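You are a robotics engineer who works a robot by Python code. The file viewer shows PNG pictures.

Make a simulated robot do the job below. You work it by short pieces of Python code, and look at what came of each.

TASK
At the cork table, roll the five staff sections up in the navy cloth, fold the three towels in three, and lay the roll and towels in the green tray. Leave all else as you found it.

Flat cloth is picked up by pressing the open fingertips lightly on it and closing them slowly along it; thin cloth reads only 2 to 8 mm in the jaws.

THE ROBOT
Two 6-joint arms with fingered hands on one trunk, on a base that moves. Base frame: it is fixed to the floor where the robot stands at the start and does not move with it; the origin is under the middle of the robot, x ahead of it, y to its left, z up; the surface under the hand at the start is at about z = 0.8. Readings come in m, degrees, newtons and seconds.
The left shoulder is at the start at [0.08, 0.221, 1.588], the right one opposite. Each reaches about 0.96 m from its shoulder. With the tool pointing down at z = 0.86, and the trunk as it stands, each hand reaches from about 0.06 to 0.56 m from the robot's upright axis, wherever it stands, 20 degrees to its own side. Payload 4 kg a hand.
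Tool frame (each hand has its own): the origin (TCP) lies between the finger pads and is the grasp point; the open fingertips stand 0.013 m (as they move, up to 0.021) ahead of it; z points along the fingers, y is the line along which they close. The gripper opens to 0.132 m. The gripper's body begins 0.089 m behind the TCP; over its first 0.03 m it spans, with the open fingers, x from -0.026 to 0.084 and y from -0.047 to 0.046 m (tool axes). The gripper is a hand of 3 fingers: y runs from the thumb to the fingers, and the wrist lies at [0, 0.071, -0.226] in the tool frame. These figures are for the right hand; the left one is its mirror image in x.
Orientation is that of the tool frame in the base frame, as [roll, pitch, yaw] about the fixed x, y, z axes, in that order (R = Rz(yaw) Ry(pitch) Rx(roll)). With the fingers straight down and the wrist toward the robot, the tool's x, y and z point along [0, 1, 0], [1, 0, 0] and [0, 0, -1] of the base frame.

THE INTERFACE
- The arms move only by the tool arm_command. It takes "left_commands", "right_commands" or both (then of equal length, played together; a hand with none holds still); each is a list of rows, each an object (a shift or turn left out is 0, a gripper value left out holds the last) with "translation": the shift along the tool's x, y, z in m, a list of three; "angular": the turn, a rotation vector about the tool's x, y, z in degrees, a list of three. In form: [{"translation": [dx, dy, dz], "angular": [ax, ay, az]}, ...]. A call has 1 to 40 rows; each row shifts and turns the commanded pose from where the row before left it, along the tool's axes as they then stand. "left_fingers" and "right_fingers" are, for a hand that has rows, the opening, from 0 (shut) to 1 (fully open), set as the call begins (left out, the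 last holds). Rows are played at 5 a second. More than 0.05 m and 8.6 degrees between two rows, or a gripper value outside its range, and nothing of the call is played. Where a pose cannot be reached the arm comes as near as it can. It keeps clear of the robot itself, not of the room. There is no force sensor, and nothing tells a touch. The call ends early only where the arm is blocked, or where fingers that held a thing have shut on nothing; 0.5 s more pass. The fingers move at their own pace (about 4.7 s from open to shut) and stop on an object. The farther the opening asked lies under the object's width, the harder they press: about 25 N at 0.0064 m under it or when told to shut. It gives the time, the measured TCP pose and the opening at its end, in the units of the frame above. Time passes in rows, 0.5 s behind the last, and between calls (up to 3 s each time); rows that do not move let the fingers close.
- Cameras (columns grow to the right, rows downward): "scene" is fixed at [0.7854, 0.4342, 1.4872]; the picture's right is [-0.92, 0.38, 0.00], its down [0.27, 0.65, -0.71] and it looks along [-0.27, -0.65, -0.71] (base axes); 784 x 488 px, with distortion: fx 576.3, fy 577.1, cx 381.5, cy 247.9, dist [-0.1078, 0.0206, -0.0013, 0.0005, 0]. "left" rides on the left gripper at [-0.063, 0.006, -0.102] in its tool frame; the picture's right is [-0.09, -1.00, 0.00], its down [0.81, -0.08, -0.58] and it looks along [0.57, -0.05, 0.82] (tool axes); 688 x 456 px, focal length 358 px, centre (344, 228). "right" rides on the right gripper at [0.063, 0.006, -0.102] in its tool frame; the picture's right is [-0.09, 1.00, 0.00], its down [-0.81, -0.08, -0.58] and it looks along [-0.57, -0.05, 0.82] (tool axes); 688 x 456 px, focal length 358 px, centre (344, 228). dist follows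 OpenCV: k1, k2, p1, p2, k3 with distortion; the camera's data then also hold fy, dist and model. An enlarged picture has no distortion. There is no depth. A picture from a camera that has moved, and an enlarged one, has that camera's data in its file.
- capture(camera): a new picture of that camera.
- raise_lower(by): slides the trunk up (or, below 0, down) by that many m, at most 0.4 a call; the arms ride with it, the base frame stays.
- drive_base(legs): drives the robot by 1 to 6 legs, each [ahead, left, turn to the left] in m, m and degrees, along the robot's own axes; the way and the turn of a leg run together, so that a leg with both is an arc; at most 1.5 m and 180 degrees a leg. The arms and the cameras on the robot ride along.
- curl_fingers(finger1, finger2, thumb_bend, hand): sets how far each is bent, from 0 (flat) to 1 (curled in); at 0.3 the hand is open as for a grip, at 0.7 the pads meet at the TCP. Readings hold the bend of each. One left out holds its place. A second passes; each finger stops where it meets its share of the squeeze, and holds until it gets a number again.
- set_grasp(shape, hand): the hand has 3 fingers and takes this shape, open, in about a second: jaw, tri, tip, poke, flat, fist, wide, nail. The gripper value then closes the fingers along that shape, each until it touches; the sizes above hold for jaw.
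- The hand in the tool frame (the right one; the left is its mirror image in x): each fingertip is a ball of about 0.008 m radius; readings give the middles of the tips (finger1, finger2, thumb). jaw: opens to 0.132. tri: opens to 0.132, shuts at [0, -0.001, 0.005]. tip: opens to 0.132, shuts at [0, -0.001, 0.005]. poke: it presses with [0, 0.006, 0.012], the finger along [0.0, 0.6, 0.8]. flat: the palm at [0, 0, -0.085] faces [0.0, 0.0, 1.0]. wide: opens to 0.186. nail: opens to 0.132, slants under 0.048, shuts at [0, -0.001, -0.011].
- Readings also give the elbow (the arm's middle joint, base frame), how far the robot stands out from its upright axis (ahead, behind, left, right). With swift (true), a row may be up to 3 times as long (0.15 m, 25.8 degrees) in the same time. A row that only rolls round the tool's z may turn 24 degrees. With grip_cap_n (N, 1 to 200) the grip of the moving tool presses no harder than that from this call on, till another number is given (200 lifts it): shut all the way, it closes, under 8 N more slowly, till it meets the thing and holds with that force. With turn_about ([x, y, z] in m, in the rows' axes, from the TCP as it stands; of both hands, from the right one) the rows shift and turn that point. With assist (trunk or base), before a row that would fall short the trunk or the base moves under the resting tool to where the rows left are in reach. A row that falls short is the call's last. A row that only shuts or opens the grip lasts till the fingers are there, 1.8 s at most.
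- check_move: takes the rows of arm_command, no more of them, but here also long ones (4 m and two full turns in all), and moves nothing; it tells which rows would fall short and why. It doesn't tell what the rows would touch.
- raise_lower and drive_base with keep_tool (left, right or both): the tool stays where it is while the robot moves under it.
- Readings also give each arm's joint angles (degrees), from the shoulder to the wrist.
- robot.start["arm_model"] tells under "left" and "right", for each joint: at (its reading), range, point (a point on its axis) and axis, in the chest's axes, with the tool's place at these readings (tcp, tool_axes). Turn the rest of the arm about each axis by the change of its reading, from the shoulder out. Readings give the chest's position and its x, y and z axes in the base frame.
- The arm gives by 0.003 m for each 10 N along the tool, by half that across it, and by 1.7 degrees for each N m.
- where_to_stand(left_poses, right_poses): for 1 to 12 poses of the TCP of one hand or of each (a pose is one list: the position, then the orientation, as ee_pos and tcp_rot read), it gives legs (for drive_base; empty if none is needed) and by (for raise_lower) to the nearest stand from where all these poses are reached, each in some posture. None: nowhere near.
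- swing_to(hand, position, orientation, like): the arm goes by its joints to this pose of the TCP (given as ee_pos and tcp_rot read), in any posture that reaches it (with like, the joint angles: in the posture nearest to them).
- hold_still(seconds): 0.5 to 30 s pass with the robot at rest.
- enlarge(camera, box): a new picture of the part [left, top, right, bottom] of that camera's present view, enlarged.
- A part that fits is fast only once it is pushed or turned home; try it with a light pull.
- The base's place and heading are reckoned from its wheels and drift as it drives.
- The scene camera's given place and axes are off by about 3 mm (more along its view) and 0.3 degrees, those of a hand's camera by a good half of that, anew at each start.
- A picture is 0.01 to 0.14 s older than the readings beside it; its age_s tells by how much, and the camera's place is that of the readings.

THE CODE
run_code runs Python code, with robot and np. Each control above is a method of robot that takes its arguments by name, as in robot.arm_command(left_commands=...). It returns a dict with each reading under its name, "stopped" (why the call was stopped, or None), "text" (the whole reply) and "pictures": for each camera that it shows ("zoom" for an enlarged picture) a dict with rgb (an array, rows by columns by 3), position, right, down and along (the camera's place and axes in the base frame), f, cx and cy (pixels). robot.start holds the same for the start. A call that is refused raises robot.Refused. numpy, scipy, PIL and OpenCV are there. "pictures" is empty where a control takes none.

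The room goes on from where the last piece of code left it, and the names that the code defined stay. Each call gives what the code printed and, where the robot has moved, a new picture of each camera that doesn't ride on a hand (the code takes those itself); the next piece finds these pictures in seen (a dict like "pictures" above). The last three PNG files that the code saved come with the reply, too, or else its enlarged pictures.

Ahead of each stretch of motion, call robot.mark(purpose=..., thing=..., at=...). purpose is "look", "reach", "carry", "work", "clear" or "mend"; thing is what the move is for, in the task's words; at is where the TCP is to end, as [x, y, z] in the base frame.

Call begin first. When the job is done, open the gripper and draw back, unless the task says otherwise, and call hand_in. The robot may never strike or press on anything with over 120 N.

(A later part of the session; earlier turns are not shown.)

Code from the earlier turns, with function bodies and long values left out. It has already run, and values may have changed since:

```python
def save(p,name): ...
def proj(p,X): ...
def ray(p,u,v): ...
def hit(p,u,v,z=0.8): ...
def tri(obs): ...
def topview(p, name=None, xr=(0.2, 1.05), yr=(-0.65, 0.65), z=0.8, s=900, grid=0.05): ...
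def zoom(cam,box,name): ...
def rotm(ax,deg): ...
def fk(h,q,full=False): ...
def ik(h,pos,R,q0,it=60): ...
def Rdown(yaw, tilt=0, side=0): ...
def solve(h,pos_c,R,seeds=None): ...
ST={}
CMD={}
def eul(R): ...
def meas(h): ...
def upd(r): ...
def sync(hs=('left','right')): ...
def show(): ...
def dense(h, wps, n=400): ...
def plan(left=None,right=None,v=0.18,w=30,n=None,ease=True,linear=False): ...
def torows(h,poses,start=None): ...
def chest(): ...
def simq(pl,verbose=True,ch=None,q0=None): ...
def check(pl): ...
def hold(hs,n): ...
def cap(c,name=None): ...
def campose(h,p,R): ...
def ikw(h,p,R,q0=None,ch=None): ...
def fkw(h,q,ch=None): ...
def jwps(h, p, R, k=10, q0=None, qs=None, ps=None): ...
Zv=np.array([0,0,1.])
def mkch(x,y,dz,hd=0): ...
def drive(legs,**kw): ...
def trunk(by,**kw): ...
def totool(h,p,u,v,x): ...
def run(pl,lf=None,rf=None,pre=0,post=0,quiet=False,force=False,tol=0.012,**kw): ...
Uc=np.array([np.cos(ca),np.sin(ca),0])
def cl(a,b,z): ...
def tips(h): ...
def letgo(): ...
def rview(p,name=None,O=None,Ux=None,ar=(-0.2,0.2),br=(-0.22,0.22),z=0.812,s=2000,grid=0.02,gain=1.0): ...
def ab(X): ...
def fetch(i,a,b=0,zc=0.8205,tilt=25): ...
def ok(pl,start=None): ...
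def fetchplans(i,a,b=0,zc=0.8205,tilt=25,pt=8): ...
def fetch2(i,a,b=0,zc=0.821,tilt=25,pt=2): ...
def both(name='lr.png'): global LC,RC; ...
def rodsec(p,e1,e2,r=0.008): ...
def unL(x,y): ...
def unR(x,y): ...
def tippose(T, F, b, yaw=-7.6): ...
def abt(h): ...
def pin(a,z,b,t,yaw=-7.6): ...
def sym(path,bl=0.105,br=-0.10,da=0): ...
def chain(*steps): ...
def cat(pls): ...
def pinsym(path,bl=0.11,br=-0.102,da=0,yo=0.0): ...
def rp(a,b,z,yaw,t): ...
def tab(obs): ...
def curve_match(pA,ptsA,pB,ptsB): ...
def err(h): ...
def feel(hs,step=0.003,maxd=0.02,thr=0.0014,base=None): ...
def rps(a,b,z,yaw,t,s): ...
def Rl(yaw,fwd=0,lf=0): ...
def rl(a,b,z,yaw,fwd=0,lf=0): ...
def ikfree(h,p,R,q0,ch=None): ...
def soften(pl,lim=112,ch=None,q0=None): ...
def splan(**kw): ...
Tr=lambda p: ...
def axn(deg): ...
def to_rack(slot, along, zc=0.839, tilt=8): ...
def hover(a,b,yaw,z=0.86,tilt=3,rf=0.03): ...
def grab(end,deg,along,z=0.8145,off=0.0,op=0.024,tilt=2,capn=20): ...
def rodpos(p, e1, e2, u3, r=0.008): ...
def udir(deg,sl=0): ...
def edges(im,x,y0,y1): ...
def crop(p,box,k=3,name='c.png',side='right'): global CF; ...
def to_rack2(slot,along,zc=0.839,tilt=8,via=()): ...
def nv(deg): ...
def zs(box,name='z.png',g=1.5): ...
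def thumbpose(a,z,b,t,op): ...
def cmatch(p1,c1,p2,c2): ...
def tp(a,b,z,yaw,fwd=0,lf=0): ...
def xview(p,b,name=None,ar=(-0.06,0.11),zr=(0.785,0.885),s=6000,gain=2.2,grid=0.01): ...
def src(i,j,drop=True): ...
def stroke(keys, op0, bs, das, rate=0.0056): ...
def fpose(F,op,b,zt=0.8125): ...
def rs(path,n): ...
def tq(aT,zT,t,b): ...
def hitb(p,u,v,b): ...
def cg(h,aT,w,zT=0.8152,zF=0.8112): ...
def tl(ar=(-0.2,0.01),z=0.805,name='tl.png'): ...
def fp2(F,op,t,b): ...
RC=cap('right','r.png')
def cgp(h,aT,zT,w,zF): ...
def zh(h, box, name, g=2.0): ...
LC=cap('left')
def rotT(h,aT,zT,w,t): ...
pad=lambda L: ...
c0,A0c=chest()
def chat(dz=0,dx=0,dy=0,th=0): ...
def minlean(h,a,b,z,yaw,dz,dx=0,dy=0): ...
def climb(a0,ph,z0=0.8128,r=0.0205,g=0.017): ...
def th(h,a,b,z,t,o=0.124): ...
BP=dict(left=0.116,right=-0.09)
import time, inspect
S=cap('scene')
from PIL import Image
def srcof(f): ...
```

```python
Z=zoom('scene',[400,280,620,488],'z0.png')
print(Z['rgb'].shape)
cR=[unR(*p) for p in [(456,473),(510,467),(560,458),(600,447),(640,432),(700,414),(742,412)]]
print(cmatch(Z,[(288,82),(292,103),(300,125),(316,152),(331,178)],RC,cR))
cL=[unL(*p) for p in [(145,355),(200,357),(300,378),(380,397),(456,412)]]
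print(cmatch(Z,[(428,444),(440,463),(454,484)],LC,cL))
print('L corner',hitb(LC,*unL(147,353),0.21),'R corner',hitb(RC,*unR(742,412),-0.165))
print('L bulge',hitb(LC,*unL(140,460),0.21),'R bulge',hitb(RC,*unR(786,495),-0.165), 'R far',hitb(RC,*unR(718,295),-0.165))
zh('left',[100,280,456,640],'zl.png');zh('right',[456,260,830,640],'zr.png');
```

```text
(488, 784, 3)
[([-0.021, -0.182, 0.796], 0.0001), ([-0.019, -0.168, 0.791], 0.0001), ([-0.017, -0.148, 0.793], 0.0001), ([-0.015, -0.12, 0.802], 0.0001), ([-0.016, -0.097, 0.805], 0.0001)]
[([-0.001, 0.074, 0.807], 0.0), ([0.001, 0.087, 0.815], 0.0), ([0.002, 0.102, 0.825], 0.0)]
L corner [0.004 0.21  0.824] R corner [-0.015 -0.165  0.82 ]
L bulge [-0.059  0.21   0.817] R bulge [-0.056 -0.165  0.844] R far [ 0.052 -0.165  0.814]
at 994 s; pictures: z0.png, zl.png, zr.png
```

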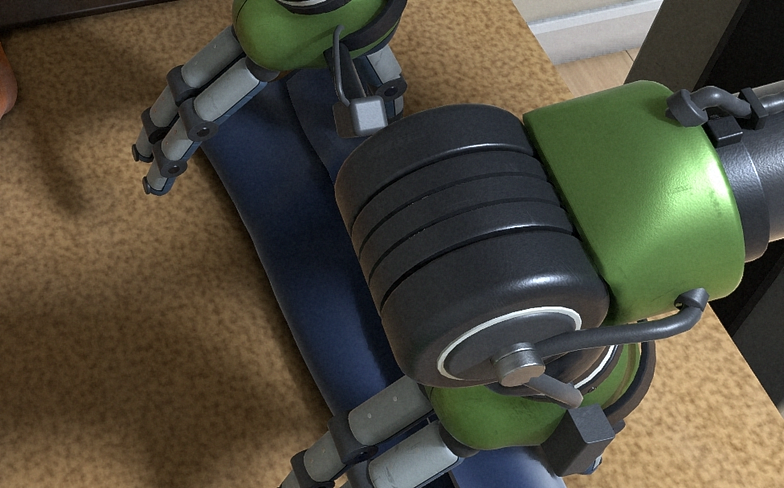

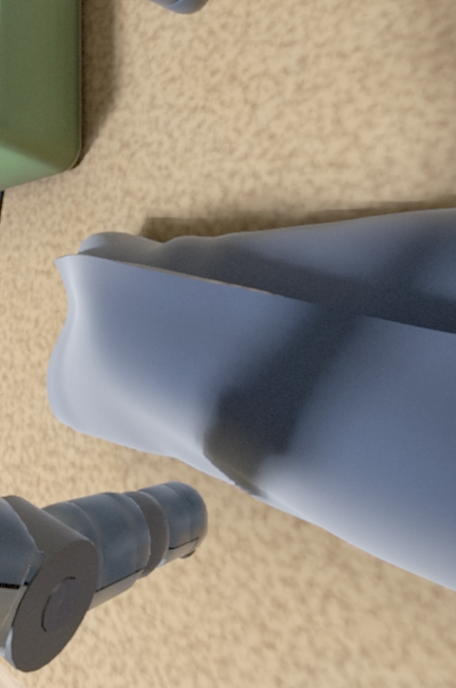

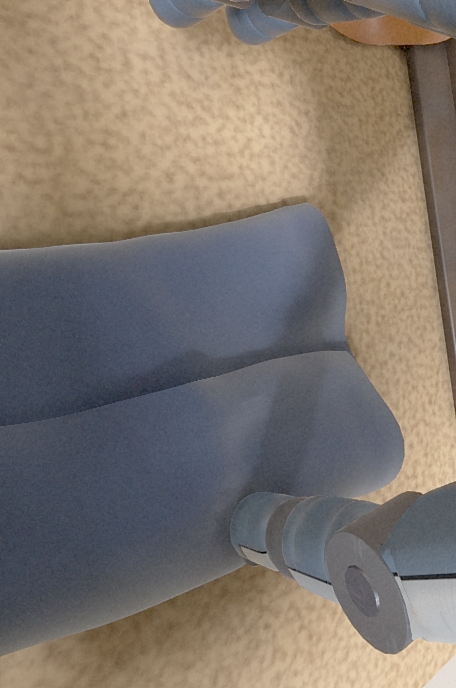

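```python
FH=dict(left=(-0.001,0.834),right=(-0.014,0.835));OP=dict(left=0.068,right=0.072)
robot.mark(purpose='mend',thing='navy cloth',at=cl(-0.045,0.116,0.837).round(3).tolist())
W={}
for h in BP:
    p0,R0=CMD[h]
    g=fp2(FH[h],OP[h],2,BP[h])
    W[h]=[(p0+Zv*0.012,R0),(g[0]+Zv*0.042+Uc*0.012,g[1]),(g[0]+Zv*0.02,g[1]),g]
pl=plan(left=W['left'],right=W['right'],n=14);ok(pl)
run(pl,OP['left'],OP['right'],post=1)
print(abt('left'),abt('right'));both('a.png')
```

```text
left n 14 maxerr 0.0180@8 qmin [ -12.  -12.    0.   83.    2. -115.    4.] qmax [ -12.   -6.    0.   91.    3. -110.    5.] maxstep 2.0 end elbow/wrist [[0.23, 0.34, 1.2], [0.53, 0.27, 1.06]]
right n 14 maxerr 0.0002@11 qmin [ -37.  -10.    0.   81.   21. -108.   38.] qmax [ -29.   -3.    0.   90.   27. -100.   46.] maxstep 2.0 end elbow/wrist [[0.24, -0.12, 1.2], [0.49, 0.07, 1.07]]
Traceback (most recent call last):
  File "code355", line 9, in <module>
    run(pl,OP['left'],OP['right'],post=1)
    ~~~^^^^^^^^^^^^^^^^^^^^^^^^^^^^^^^^^^
  File "code14", line 13, in run
    simq(pl);raise RuntimeError(t[:700])
             ^^^^^^^^^^^^^^^^^^^^^^^^^^^
RuntimeError: left hand would fall short: row 6, 8 (row 6: joint 5 at its end (1 is at the shoulder); short by 0.009 m and 1.0 degrees; another posture of the arm reaches the last pose; with assist the robot looks for a place from which the rows are in reach)
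left fingertips at the last pose, as now bent (base frame): [[0.542, 0.258, 0.835], [0.545, 0.282, 0.835], [0.397, 0.29, 0.831]]
right fingertips at the last pose, as now bent (base frame): [[0.505, 0.079, 0.837], [0.501, 0.056, 0.837], [0.355, 0.088, 0.833]]
at 994 s; pictures: scene
```

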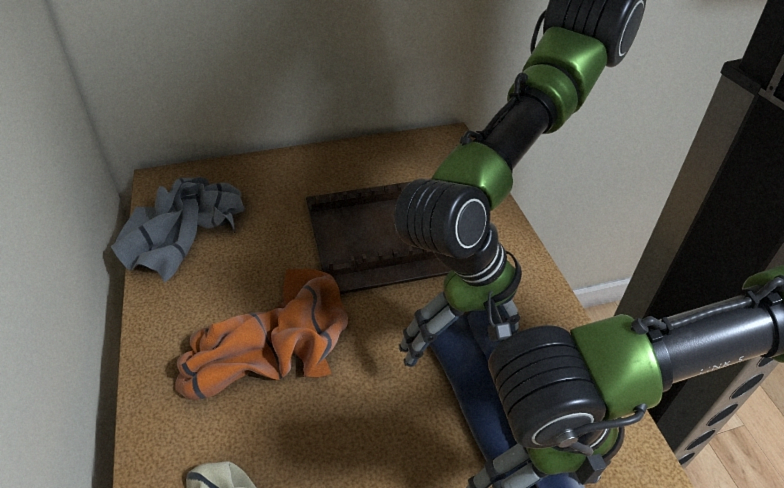

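```python
pl=splan(left=W['left'],right=W['right'],n=14);ok(pl)
run(pl,OP['left'],OP['right'],post=1)
print(abt('left'),abt('right'));both('a.png')
```

```text
t 997.4 stopped None base [0.1814, 0.1057, 0.2] chest z 1.5805
  left [0.472 0.279 0.839] [177.6, 0.1, 82.1] w 0.0686 q [-12.0, -11.3, 0.0, 84.1, 2.6, -110.2, 3.9] err [-0.1 -0.3  2.1]
  right [0.431 0.078 0.841] [177.6, -0.2, 82.1] w 0.0732 q [-38.0, -9.2, 0.0, 82.5, 26.7, -100.1, 44.5] err [0.9 0.3 2.8]
[[-0.0006, 0.103, 0.836], [0.001, 0.1276, 0.8357], [-0.0862, 0.1158, 0.8334]] [[-0.0115, -0.0775, 0.8378], [-0.0117, -0.1021, 0.8376], [-0.1015, -0.0898, 0.8348]]
at 998 s; pictures: scene, a.png
```

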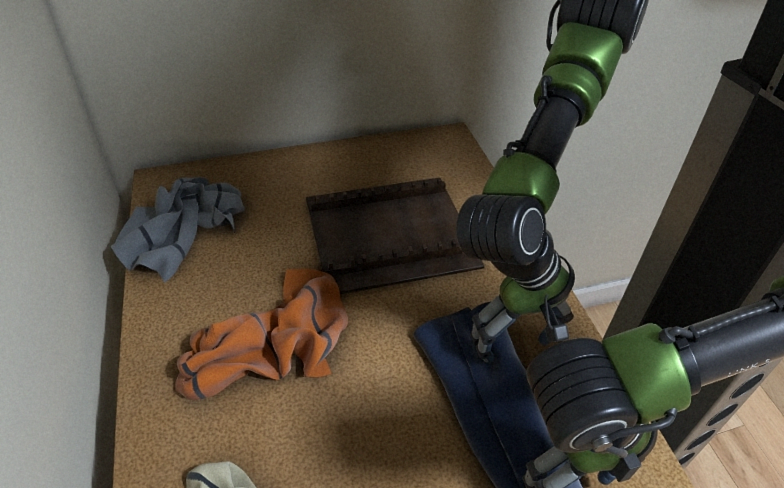

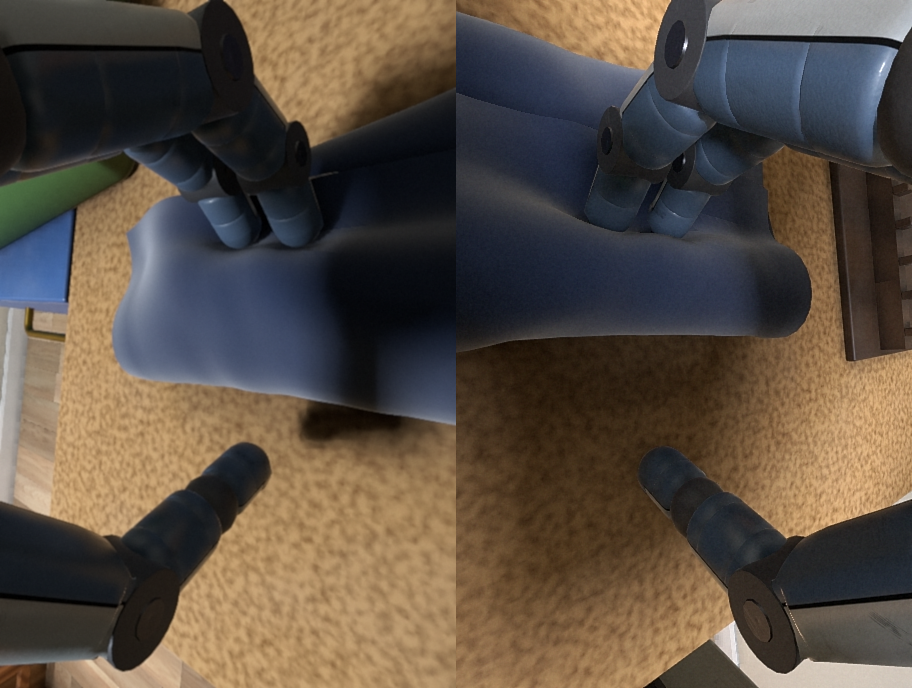

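```python
tl((-0.1,0.1),0.825,'tl.png')
Z=zs([400,280,620,488],'z.png',2.0)
S=cap('scene');rview(S,'r.png',ar=(-0.12,0.12),br=(-0.22,0.12),z=0.825,s=2500,gain=2.0,grid=0.01);
```

```text
at 998 s; pictures: tl.png, z.png, r.png
```

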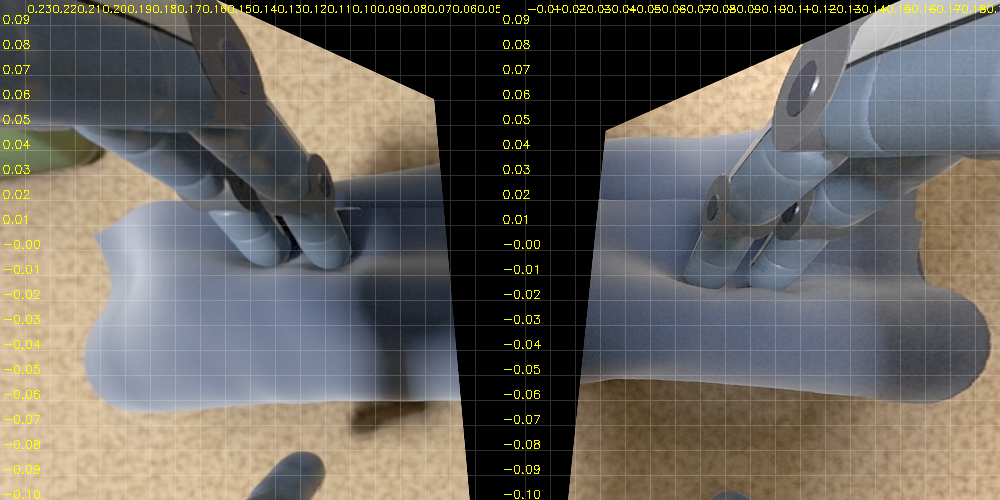

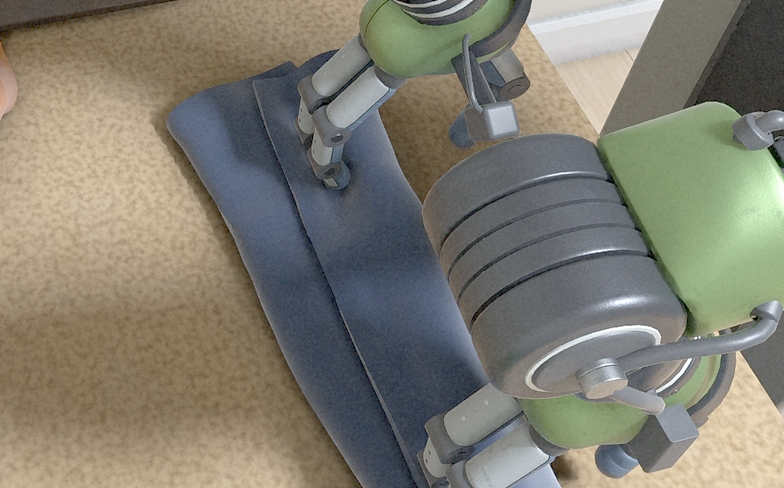

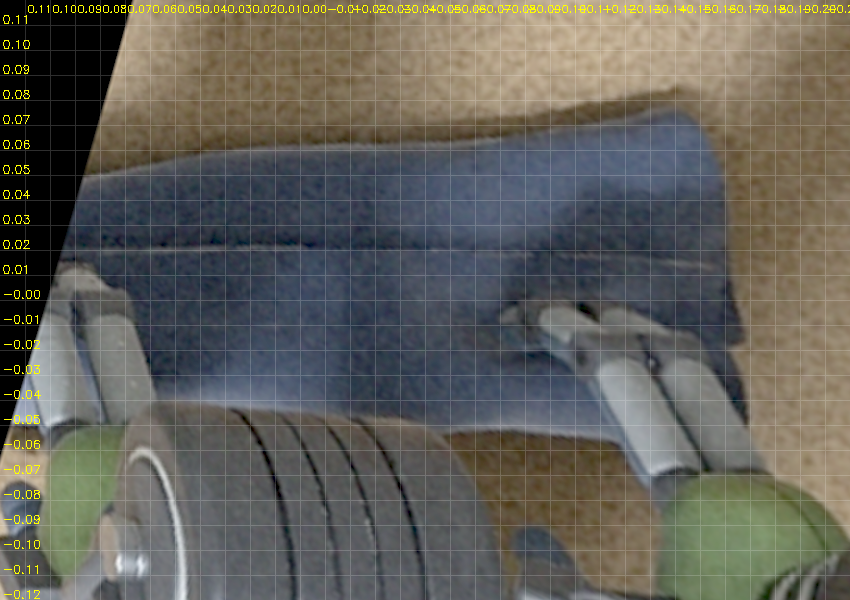

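```python
h='right';b=-0.09
T=(-0.064,0.824)
def arc(thd,a0=0.046,r=0.022):
    t=np.radians(thd);return (a0-r*(t-np.radians(-10))+r*np.cos(t),0.8145+r*np.sin(t))
F0=(0.074,0.8115)
g,o=tippose(T,F0,b);print(o)
robot.mark(purpose='mend',thing='navy cloth',at=g[0].round(3).tolist())
p0,R0=CMD[h]
pl=splan(right=[(p0+Zv*0.028,R0),(g[0]+Zv*0.05-Uc*0.01,g[1]),(g[0]+Zv*0.035,g[1]),g],n=14);ok(pl)
run(pl,None,o,post=1)
print(abt('right'),[np.round(arc(t),4).tolist() for t in range(-10,60,10)]);both('a.png')
```

```text
0.12256496671236926
t 1001.9 stopped None base [0.1813, 0.1057, 0.2] chest z 1.5804
  left [0.471 0.28  0.839] [177.7, 0.2, 82.2] w 0.0684 q [-12.0, -11.3, 0.0, 84.1, 2.7, -110.2, 3.9] err [-1.  -0.2  1.7]
  right [0.492 0.069 0.823] [-174.8, -0.3, 82.1] w 0.1224 q [-27.4, 3.6, 0.0, 63.8, 25.5, -105.0, 33.6] err [-0.7  0.   1. ]
[[0.0726, -0.0775, 0.8109], [0.0732, -0.1019, 0.8121], [-0.0668, -0.0896, 0.8252]] [[0.0677, 0.8107], [0.0642, 0.8145], [0.06, 0.8183], [0.0552, 0.822], [0.0497, 0.8255], [0.0437, 0.8286], [0.0371, 0.8314]]
at 1002 s; pictures: scene, a.png
```

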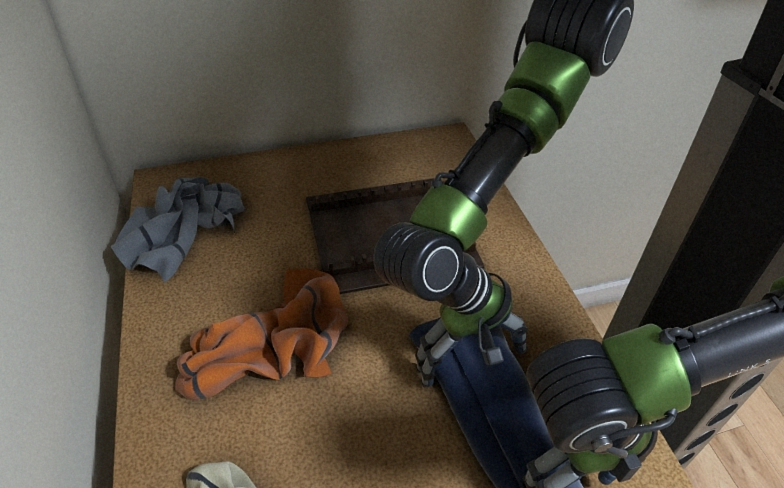

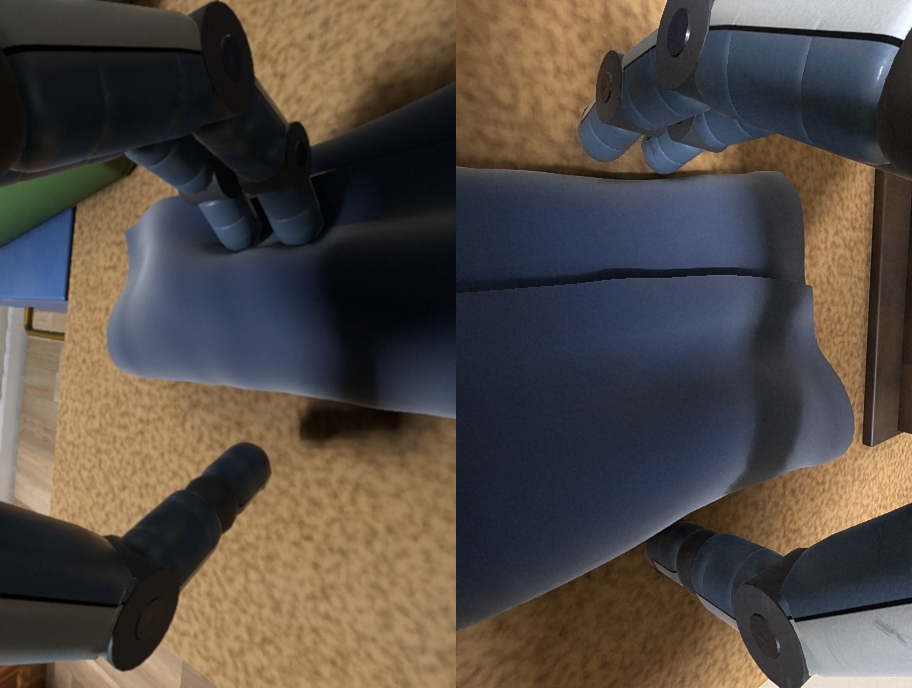

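```python
path=np.array([F0]+[arc(t) for t in np.linspace(-10,52,30)])
ops=np.linalg.norm(path-np.array(T),axis=1)-0.016
oe=ops[-1];n=int(np.ceil((ops[0]-oe)/0.0056))
rows=[]
for k in range(1,n+1):
    o=max(oe,ops[0]-0.0056*k)
    F=[np.interp(-o,-ops,path[:,i]) for i in(0,1)]
    rows.append(tippose(T,F,b)[0])
robot.mark(purpose='mend',thing='navy cloth',at=rows[-1][0].round(3).tolist())
run({'right':rows},None,oe,post=1,grip_cap_n=8)
print(abt('right'));both('a.png');zs([400,280,620,488],'z.png',2.0);
```

```text
t 1003.6 stopped None base [0.1813, 0.1057, 0.2] chest z 1.5804
  left [0.471 0.28  0.839] [177.7, 0.2, 82.2] w 0.068 q [-12.0, -11.3, 0.0, 83.9, 2.7, -110.3, 3.9] err [-1.1 -0.2  1.6]
  right [0.473 0.071 0.834] [175.5, -0.2, 82.1] w 0.0661 q [-33.4, -5.3, 0.0, 77.8, 23.2, -99.7, 39.8] err [-0.  -0.4  1.6]
[[0.0287, -0.079, 0.8318], [0.0263, -0.1024, 0.8327], [-0.0546, -0.0907, 0.8258]]
at 1004 s; pictures: scene, a.png, z.png
```

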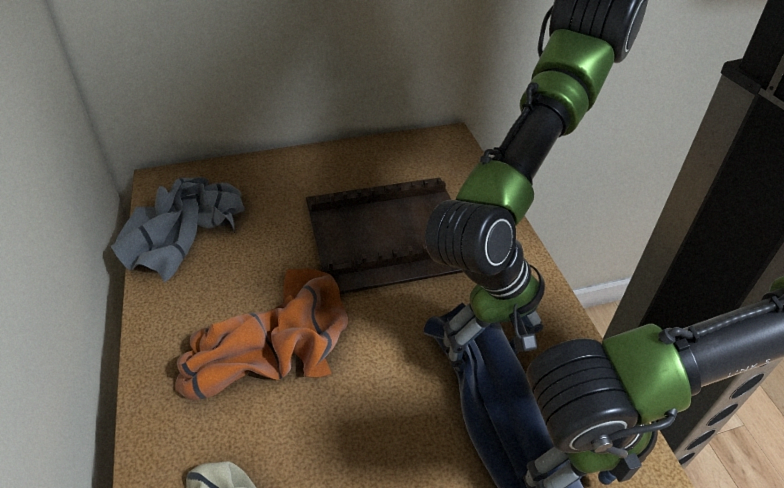

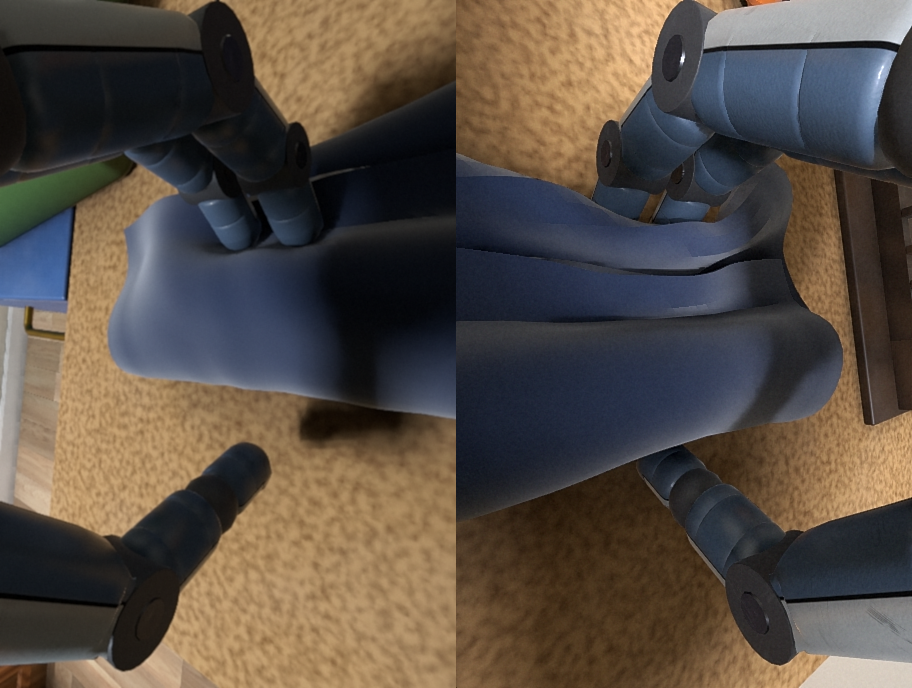

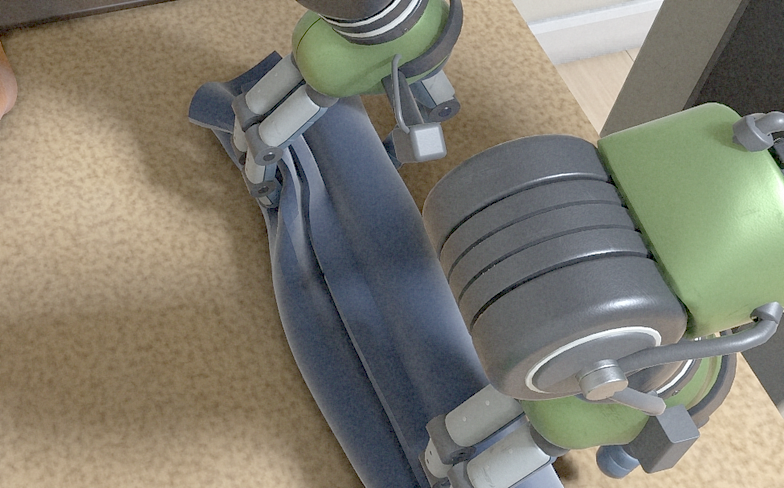

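```python
robot.mark(purpose='clear',thing='navy cloth',at=cl(0.0,-0.09,0.9).round(3).tolist())
g1=tippose((-0.066,0.826),(0.06,0.83),b)[0]
pL,RL=CMD['left']
pl=splan(left=[(pL,RL),(pL+Zv*0.02,RL),(pL+Zv*0.06,RL)],right=[g1,(g1[0]+Zv*0.025,g1[1]),(g1[0]+Zv*0.065,g1[1])],n=13)
# hold the left until the right has opened
pl['right']=splan(right=[g1],n=7)['right']+[(g1[0]+Zv*z,g1[1]) for z in(0.004,0.012,0.024,0.04,0.055,0.062)]
pl['left']=[(pL,RL)]*7+[(pL+Zv*z,RL) for z in(0.004,0.012,0.024,0.04,0.052,0.056)]
pl=soften(pl);ok(pl)
run(pl,None,0.112,grip_cap_n=22)
both('a.png');zs([400,280,620,488],'z.png',2.0);
```

```text
t 1006.7 stopped None base [0.1813, 0.1057, 0.2] chest z 1.5804
  left [0.471 0.28  0.894] [170.3, 0.8, 82.6] w 0.0682 q [-11.8, -18.7, 0.0, 100.8, 2.9, -112.1, 4.3] err [-1.1  0.1  0.6]
  right [0.484 0.07  0.896] [178.1, -0.2, 82.1] w 0.1111 q [-31.0, -5.9, 0.0, 88.9, 25.0, -112.1, 42.4] err [-0.7 -0.7  1.2]
at 1007 s; pictures: scene, a.png, z.png
```

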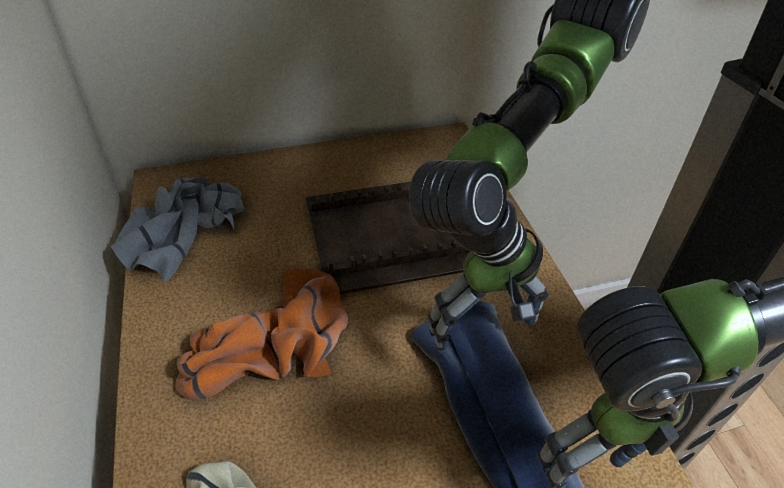

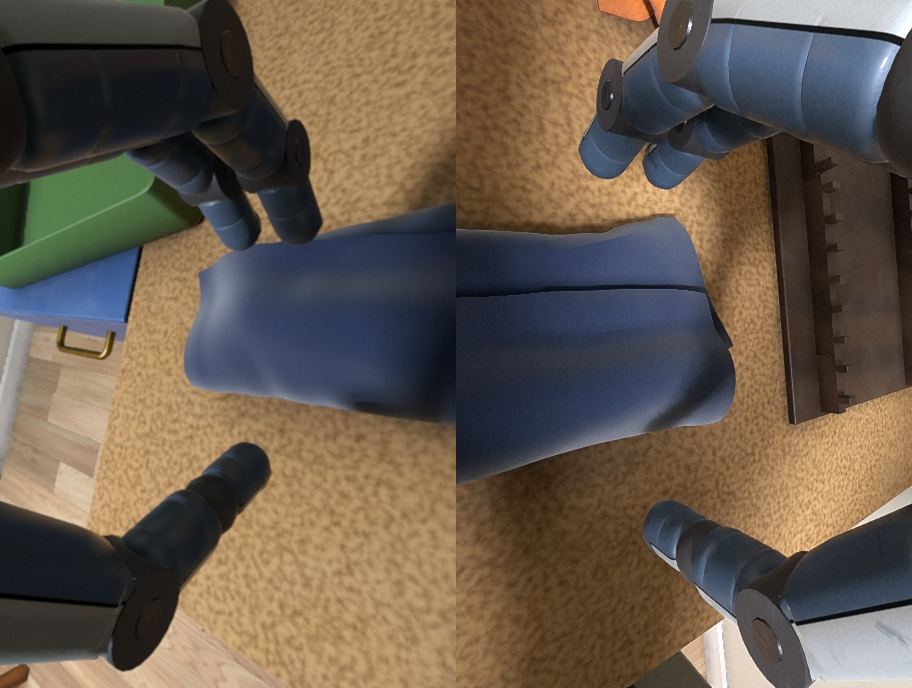

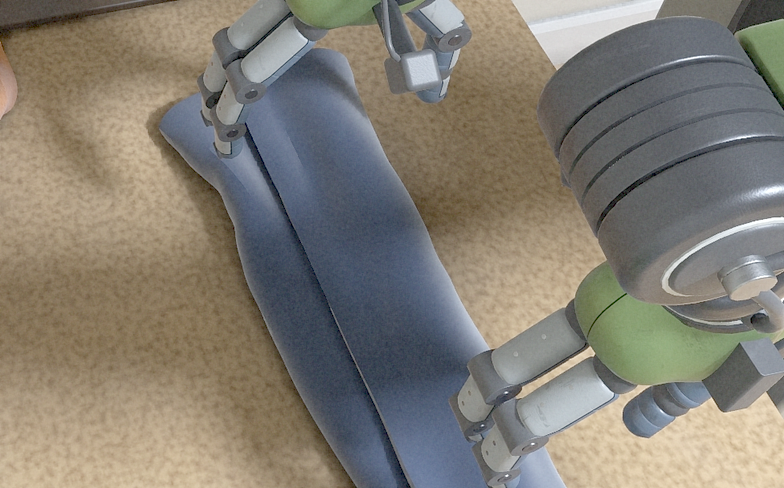

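```python
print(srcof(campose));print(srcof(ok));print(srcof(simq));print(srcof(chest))
print(c0, chest()[0])
def foot(h,pose):
    c=campose(h,*pose)
    return {k:ab(hit(c,u,v,0.81))[:2].round(2).tolist() if ray(c,u,v)[2]<-0.05 else None for k,(u,v) in dict(c=(344,228),tl=(0,0),tr=(688,0),bl=(0,456),br=(688,456)).items()}, ab(c['position']).round(2)
for h,pose in [('left',rl(0.26,0.0,1.0,-7.6,35)),('left',rl(0.28,0.02,1.0,-7.6,35,-15)),('left',rl(0.30,0.08,1.0,60,40)),('right',rl(0.26,-0.25,1.0,-7.6,35))]:
    print(h,foot(h,pose),[ (dz,np.round(ikw(h,pose[0],pose[1],None,chat(dz))[1],3),np.round(ikw(h,pose[0],pose[1],None,chat(dz))[0]).tolist()) for dz in(0.02,-0.08)])
print(robot.start['arm_model']['left'])
```

```text
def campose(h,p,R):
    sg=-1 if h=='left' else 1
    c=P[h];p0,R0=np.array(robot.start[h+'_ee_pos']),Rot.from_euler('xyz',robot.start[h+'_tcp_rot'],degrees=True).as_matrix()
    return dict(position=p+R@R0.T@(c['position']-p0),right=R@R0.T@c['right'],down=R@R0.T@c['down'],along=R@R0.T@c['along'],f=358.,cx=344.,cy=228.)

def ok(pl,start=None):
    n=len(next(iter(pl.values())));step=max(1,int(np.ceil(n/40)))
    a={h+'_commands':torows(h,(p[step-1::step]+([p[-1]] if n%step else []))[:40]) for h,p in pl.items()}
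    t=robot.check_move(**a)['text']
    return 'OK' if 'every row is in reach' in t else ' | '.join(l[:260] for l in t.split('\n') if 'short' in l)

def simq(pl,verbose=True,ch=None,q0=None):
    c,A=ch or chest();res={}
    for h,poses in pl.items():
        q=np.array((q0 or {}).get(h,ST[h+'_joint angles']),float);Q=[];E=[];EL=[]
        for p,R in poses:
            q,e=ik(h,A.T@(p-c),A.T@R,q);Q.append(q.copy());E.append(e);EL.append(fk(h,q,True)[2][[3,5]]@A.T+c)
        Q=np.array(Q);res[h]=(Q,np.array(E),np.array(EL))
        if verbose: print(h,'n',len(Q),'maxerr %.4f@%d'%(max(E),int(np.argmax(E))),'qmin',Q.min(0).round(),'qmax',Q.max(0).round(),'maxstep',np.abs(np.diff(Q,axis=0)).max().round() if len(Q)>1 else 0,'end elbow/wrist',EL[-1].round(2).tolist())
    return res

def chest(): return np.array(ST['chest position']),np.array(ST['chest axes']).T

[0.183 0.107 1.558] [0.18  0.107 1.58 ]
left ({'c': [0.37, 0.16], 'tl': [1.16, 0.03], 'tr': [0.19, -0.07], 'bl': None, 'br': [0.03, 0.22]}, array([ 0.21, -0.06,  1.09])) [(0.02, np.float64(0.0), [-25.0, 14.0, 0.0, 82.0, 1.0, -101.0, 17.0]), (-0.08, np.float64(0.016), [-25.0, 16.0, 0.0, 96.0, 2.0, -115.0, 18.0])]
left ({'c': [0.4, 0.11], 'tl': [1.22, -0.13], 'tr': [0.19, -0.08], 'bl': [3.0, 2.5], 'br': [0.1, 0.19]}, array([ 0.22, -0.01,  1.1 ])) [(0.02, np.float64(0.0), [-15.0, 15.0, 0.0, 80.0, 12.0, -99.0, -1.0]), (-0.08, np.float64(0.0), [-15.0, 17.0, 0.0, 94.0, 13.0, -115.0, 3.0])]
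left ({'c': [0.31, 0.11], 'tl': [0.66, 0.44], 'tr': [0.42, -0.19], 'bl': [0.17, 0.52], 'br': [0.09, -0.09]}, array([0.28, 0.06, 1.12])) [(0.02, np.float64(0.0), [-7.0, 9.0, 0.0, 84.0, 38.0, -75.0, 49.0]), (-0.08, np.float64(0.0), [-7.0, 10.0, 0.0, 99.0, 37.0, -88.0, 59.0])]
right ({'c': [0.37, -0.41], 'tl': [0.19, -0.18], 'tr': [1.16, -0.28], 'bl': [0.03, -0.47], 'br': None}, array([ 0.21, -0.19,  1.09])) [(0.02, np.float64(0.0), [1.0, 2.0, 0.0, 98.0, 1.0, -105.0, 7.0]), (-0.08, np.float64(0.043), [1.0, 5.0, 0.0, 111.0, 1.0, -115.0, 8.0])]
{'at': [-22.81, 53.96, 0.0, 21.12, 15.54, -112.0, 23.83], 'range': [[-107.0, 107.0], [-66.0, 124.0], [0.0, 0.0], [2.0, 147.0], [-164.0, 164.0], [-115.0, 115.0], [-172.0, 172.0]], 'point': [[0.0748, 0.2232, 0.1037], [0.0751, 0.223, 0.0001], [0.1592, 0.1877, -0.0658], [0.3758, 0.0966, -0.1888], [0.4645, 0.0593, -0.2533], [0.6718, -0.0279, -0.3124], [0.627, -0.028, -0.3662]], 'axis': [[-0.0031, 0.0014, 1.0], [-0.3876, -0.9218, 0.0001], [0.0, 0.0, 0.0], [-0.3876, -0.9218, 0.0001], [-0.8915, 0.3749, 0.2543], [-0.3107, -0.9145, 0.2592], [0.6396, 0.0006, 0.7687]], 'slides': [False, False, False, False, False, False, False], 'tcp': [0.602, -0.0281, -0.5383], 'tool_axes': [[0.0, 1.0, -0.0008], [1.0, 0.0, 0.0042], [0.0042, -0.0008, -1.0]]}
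at 1007 s; pictures: none, as the robot has not moved
```

```python
gL=rl(0.27,0.02,0.99,-7.6,30,-15);gR=rl(0.24,-0.21,0.99,-7.6,30,0)
robot.mark(purpose='reach',thing='white towel',at=gL[0].round(3).tolist())
pl=splan(left=[(CMD['left'][0]+Zv*0.04+Uc*0.04,Rl(-7.6,16)),gL],right=[(CMD['right'][0]+Zv*0.04+Uc*0.04,Rl(-7.6,12)),gR],v=0.2);print(ok(pl))
run(pl,0.12,0.12)
both('a.png')
rview(LC,'r.png',ar=(0.16,0.52),br=(-0.1,0.3),z=0.812,s=2200,gain=1.0,grid=0.02);
```

```text
OK
t 1009.9 stopped None base [0.1813, 0.1057, 0.2] chest z 1.5804
  left [0.768 0.142 0.991] [149.4, 13.3, 74.5] w 0.1207 q [-14.6, 16.2, 0.0, 77.6, 13.3, -103.2, -0.2] err [-1.6 -0.6  0.8]
  right [ 0.709 -0.083  0.99 ] [150.1, -0.3, 82.1] w 0.1191 q [-5.0, 2.4, 0.0, 96.4, 2.7, -108.5, 13.7] err [-1.  -1.9  0.2]
at 1010 s; pictures: scene, a.png, r.png
```

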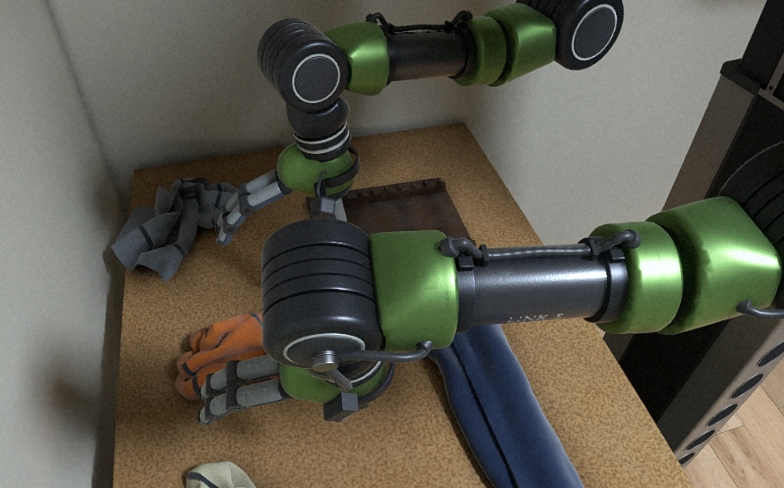

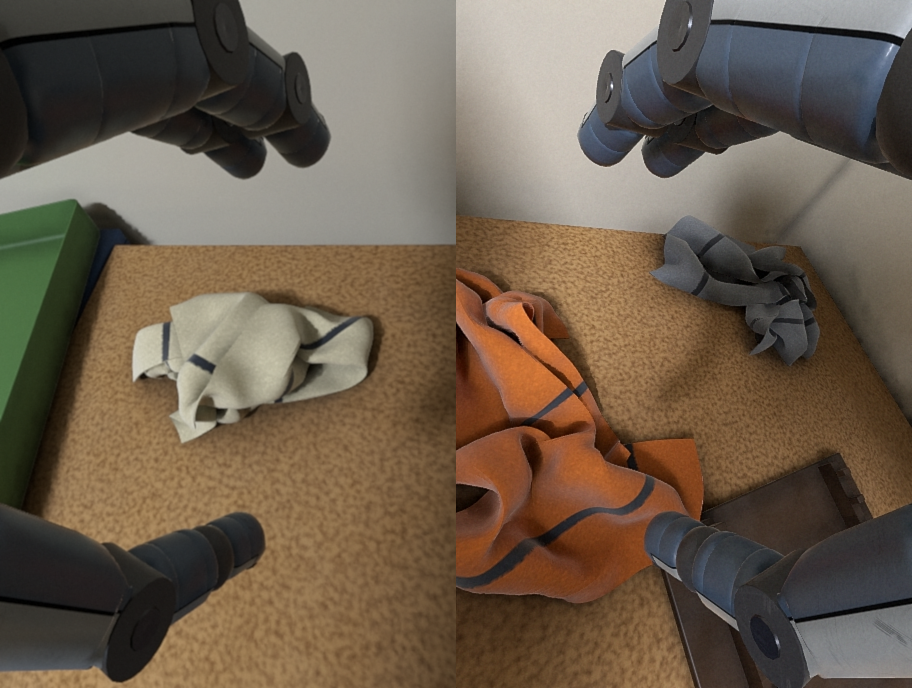

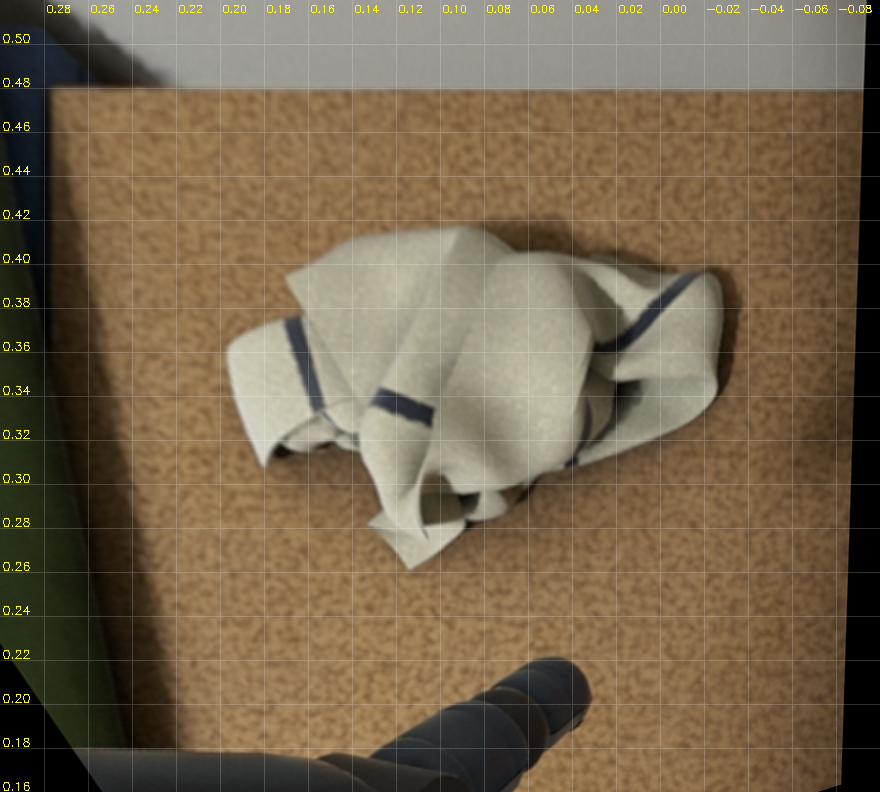

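```python
zh('left',[115,270,385,460],'zw.png',1.0);zh('right',[630,200,840,380],'zg.png',1.6);zh('right',[456,250,740,620],'zo.png',1.2);
LW0,RW0=LC,RC
```

```text
at 1010 s; pictures: zw.png, zg.png, zo.png
```

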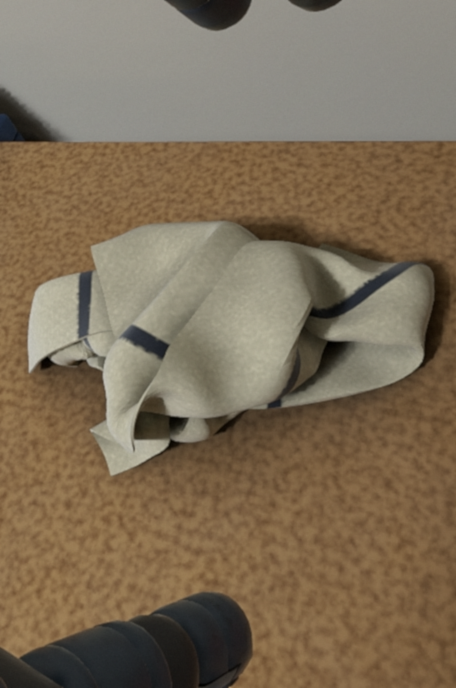

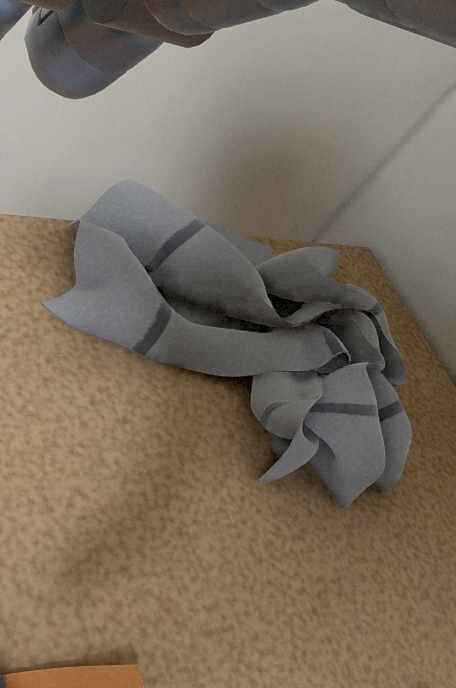

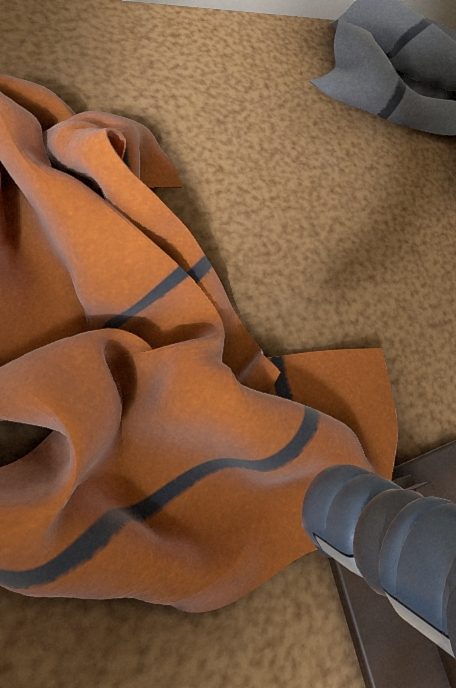

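```python
a=rview(S,ar=(0.1,0.52),br=(-0.42,0.02),z=0.804,s=2000,gain=1.3,grid=0.02)
b_=rview(RW0,ar=(0.1,0.52),br=(-0.42,-0.15),z=0.804,s=2000,gain=1.0,grid=0.02)
Image.fromarray(np.hstack([a,b_])).save('r.png')
print('corner R',ab(hit(RW0,*unR(695,438),0.803)),ab(hit(S,286,270,0.803)))
print('corner L',ab(hit(S,331,375,0.803)))
Image.fromarray(S['rgb'][250:410,160:380]).resize((1320,960),Image.LANCZOS).save('c.png')
```

```text
corner R [ 0.232 -0.336  0.803] [ 0.233 -0.342  0.803]
corner L [ 0.202 -0.129  0.803]
at 1010 s; pictures: r.png, c.png
```

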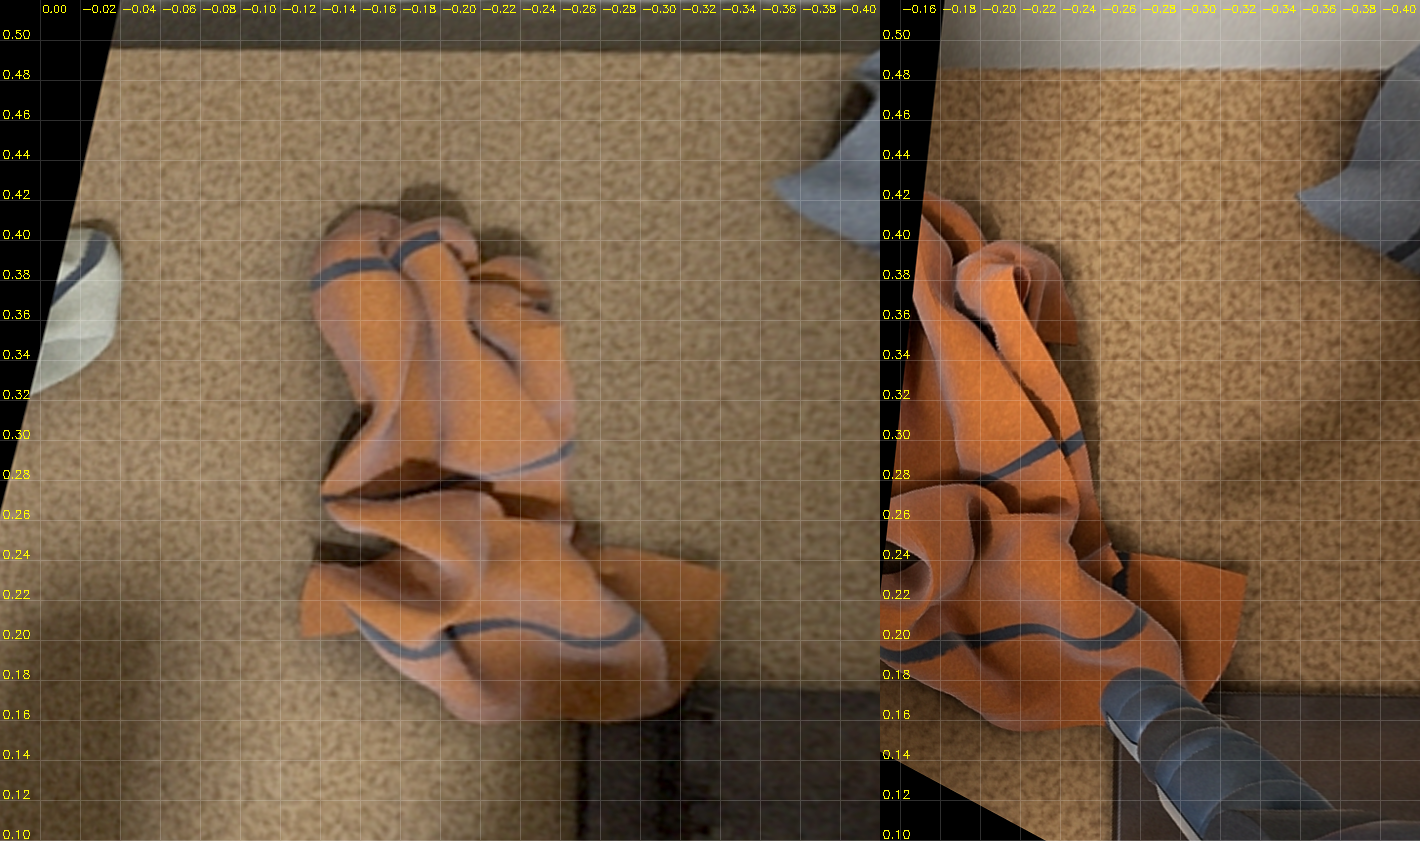

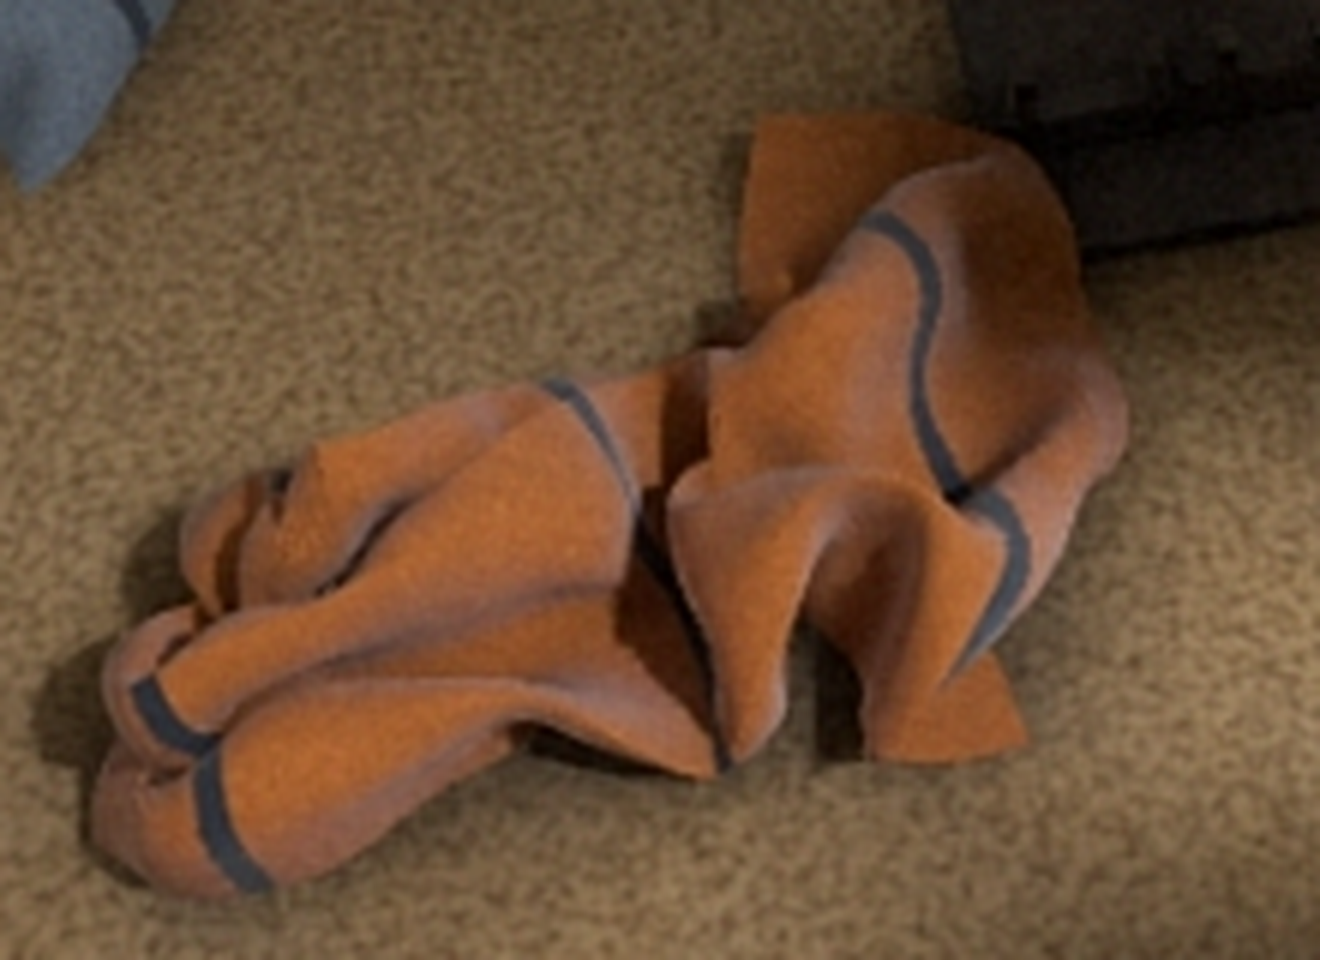

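```python
print({k:v for k,v in ST.items() if 'stand' in k or 'base' in k or 'trunk' in k})
print([k for k in ST.keys()])
im=(255*(S['rgb']/255.)**(1/2.2)).astype(np.uint8)
Image.fromarray(im[:,520:]).resize((792,1464),Image.LANCZOS).save('c.png')
for dz in(0.02,-0.06,-0.14):
    print('dz',dz,{(a,z):(minlean('left',a,-0.07,z,-7.6,dz),minlean('right',a,-0.33,z,-7.6,dz)) for a,z in[(0.2,0.815),(0.2,1.0),(0.2,1.25),(0.35,1.1),(0.49,0.95),(0.34,0.83),(0.48,0.84)]})
```

```text
{'trunk travel left (down, up)': [-0.835, 0.005], 'stands out': [0.67, 0.29, 0.31, 0.3]}
['stopped', 'time_s', 'left_ee_pos', 'left_tcp_rot', 'left_width', 'left_shape', 'left_bend', 'left_fingertips', 'left_joint angles', 'left_elbow', 'right_ee_pos', 'right_tcp_rot', 'right_width', 'right_shape', 'right_bend', 'right_fingertips', 'right_joint angles', 'right_elbow', 'trunk travel left (down, up)', 'robot x, y, heading', 'stands out', 'chest position', 'chest axes', 'arm_model', "left joints allow a turn about the tool's z of", 'right hand out of reach, approached as far as the arm can', "right joints allow a turn about the tool's z of", 'taken', 'stopped in row 9 (right hand)', 'stopped in row 20 (right hand)', 'stopped in row 9 (left hand)', 'stopped in row 12 (right hand)']
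dz 0.02 {(0.2, 0.815): (24, 0), (0.2, 1.0): (24, 28), (0.2, 1.25): (64, 64), (0.35, 1.1): (12, 40), (0.49, 0.95): (None, 44), (0.34, 0.83): (None, 28), (0.48, 0.84): (None, None)}
dz -0.06 {(0.2, 0.815): (4, -16), (0.2, 1.0): (40, 40), (0.2, 1.25): (76, None), (0.35, 1.1): (44, 52), (0.49, 0.95): (None, 32), (0.34, 0.83): (36, 12), (0.48, 0.84): (None, 52)}
dz -0.14 {(0.2, 0.815): (16, 24), (0.2, 1.0): (52, 52), (0.2, 1.25): (None, None), (0.35, 1.1): (56, 64), (0.49, 0.95): (48, 20), (0.34, 0.83): (20, 20), (0.48, 0.84): (None, 32)}
at 1010 s; pictures: c.png
```

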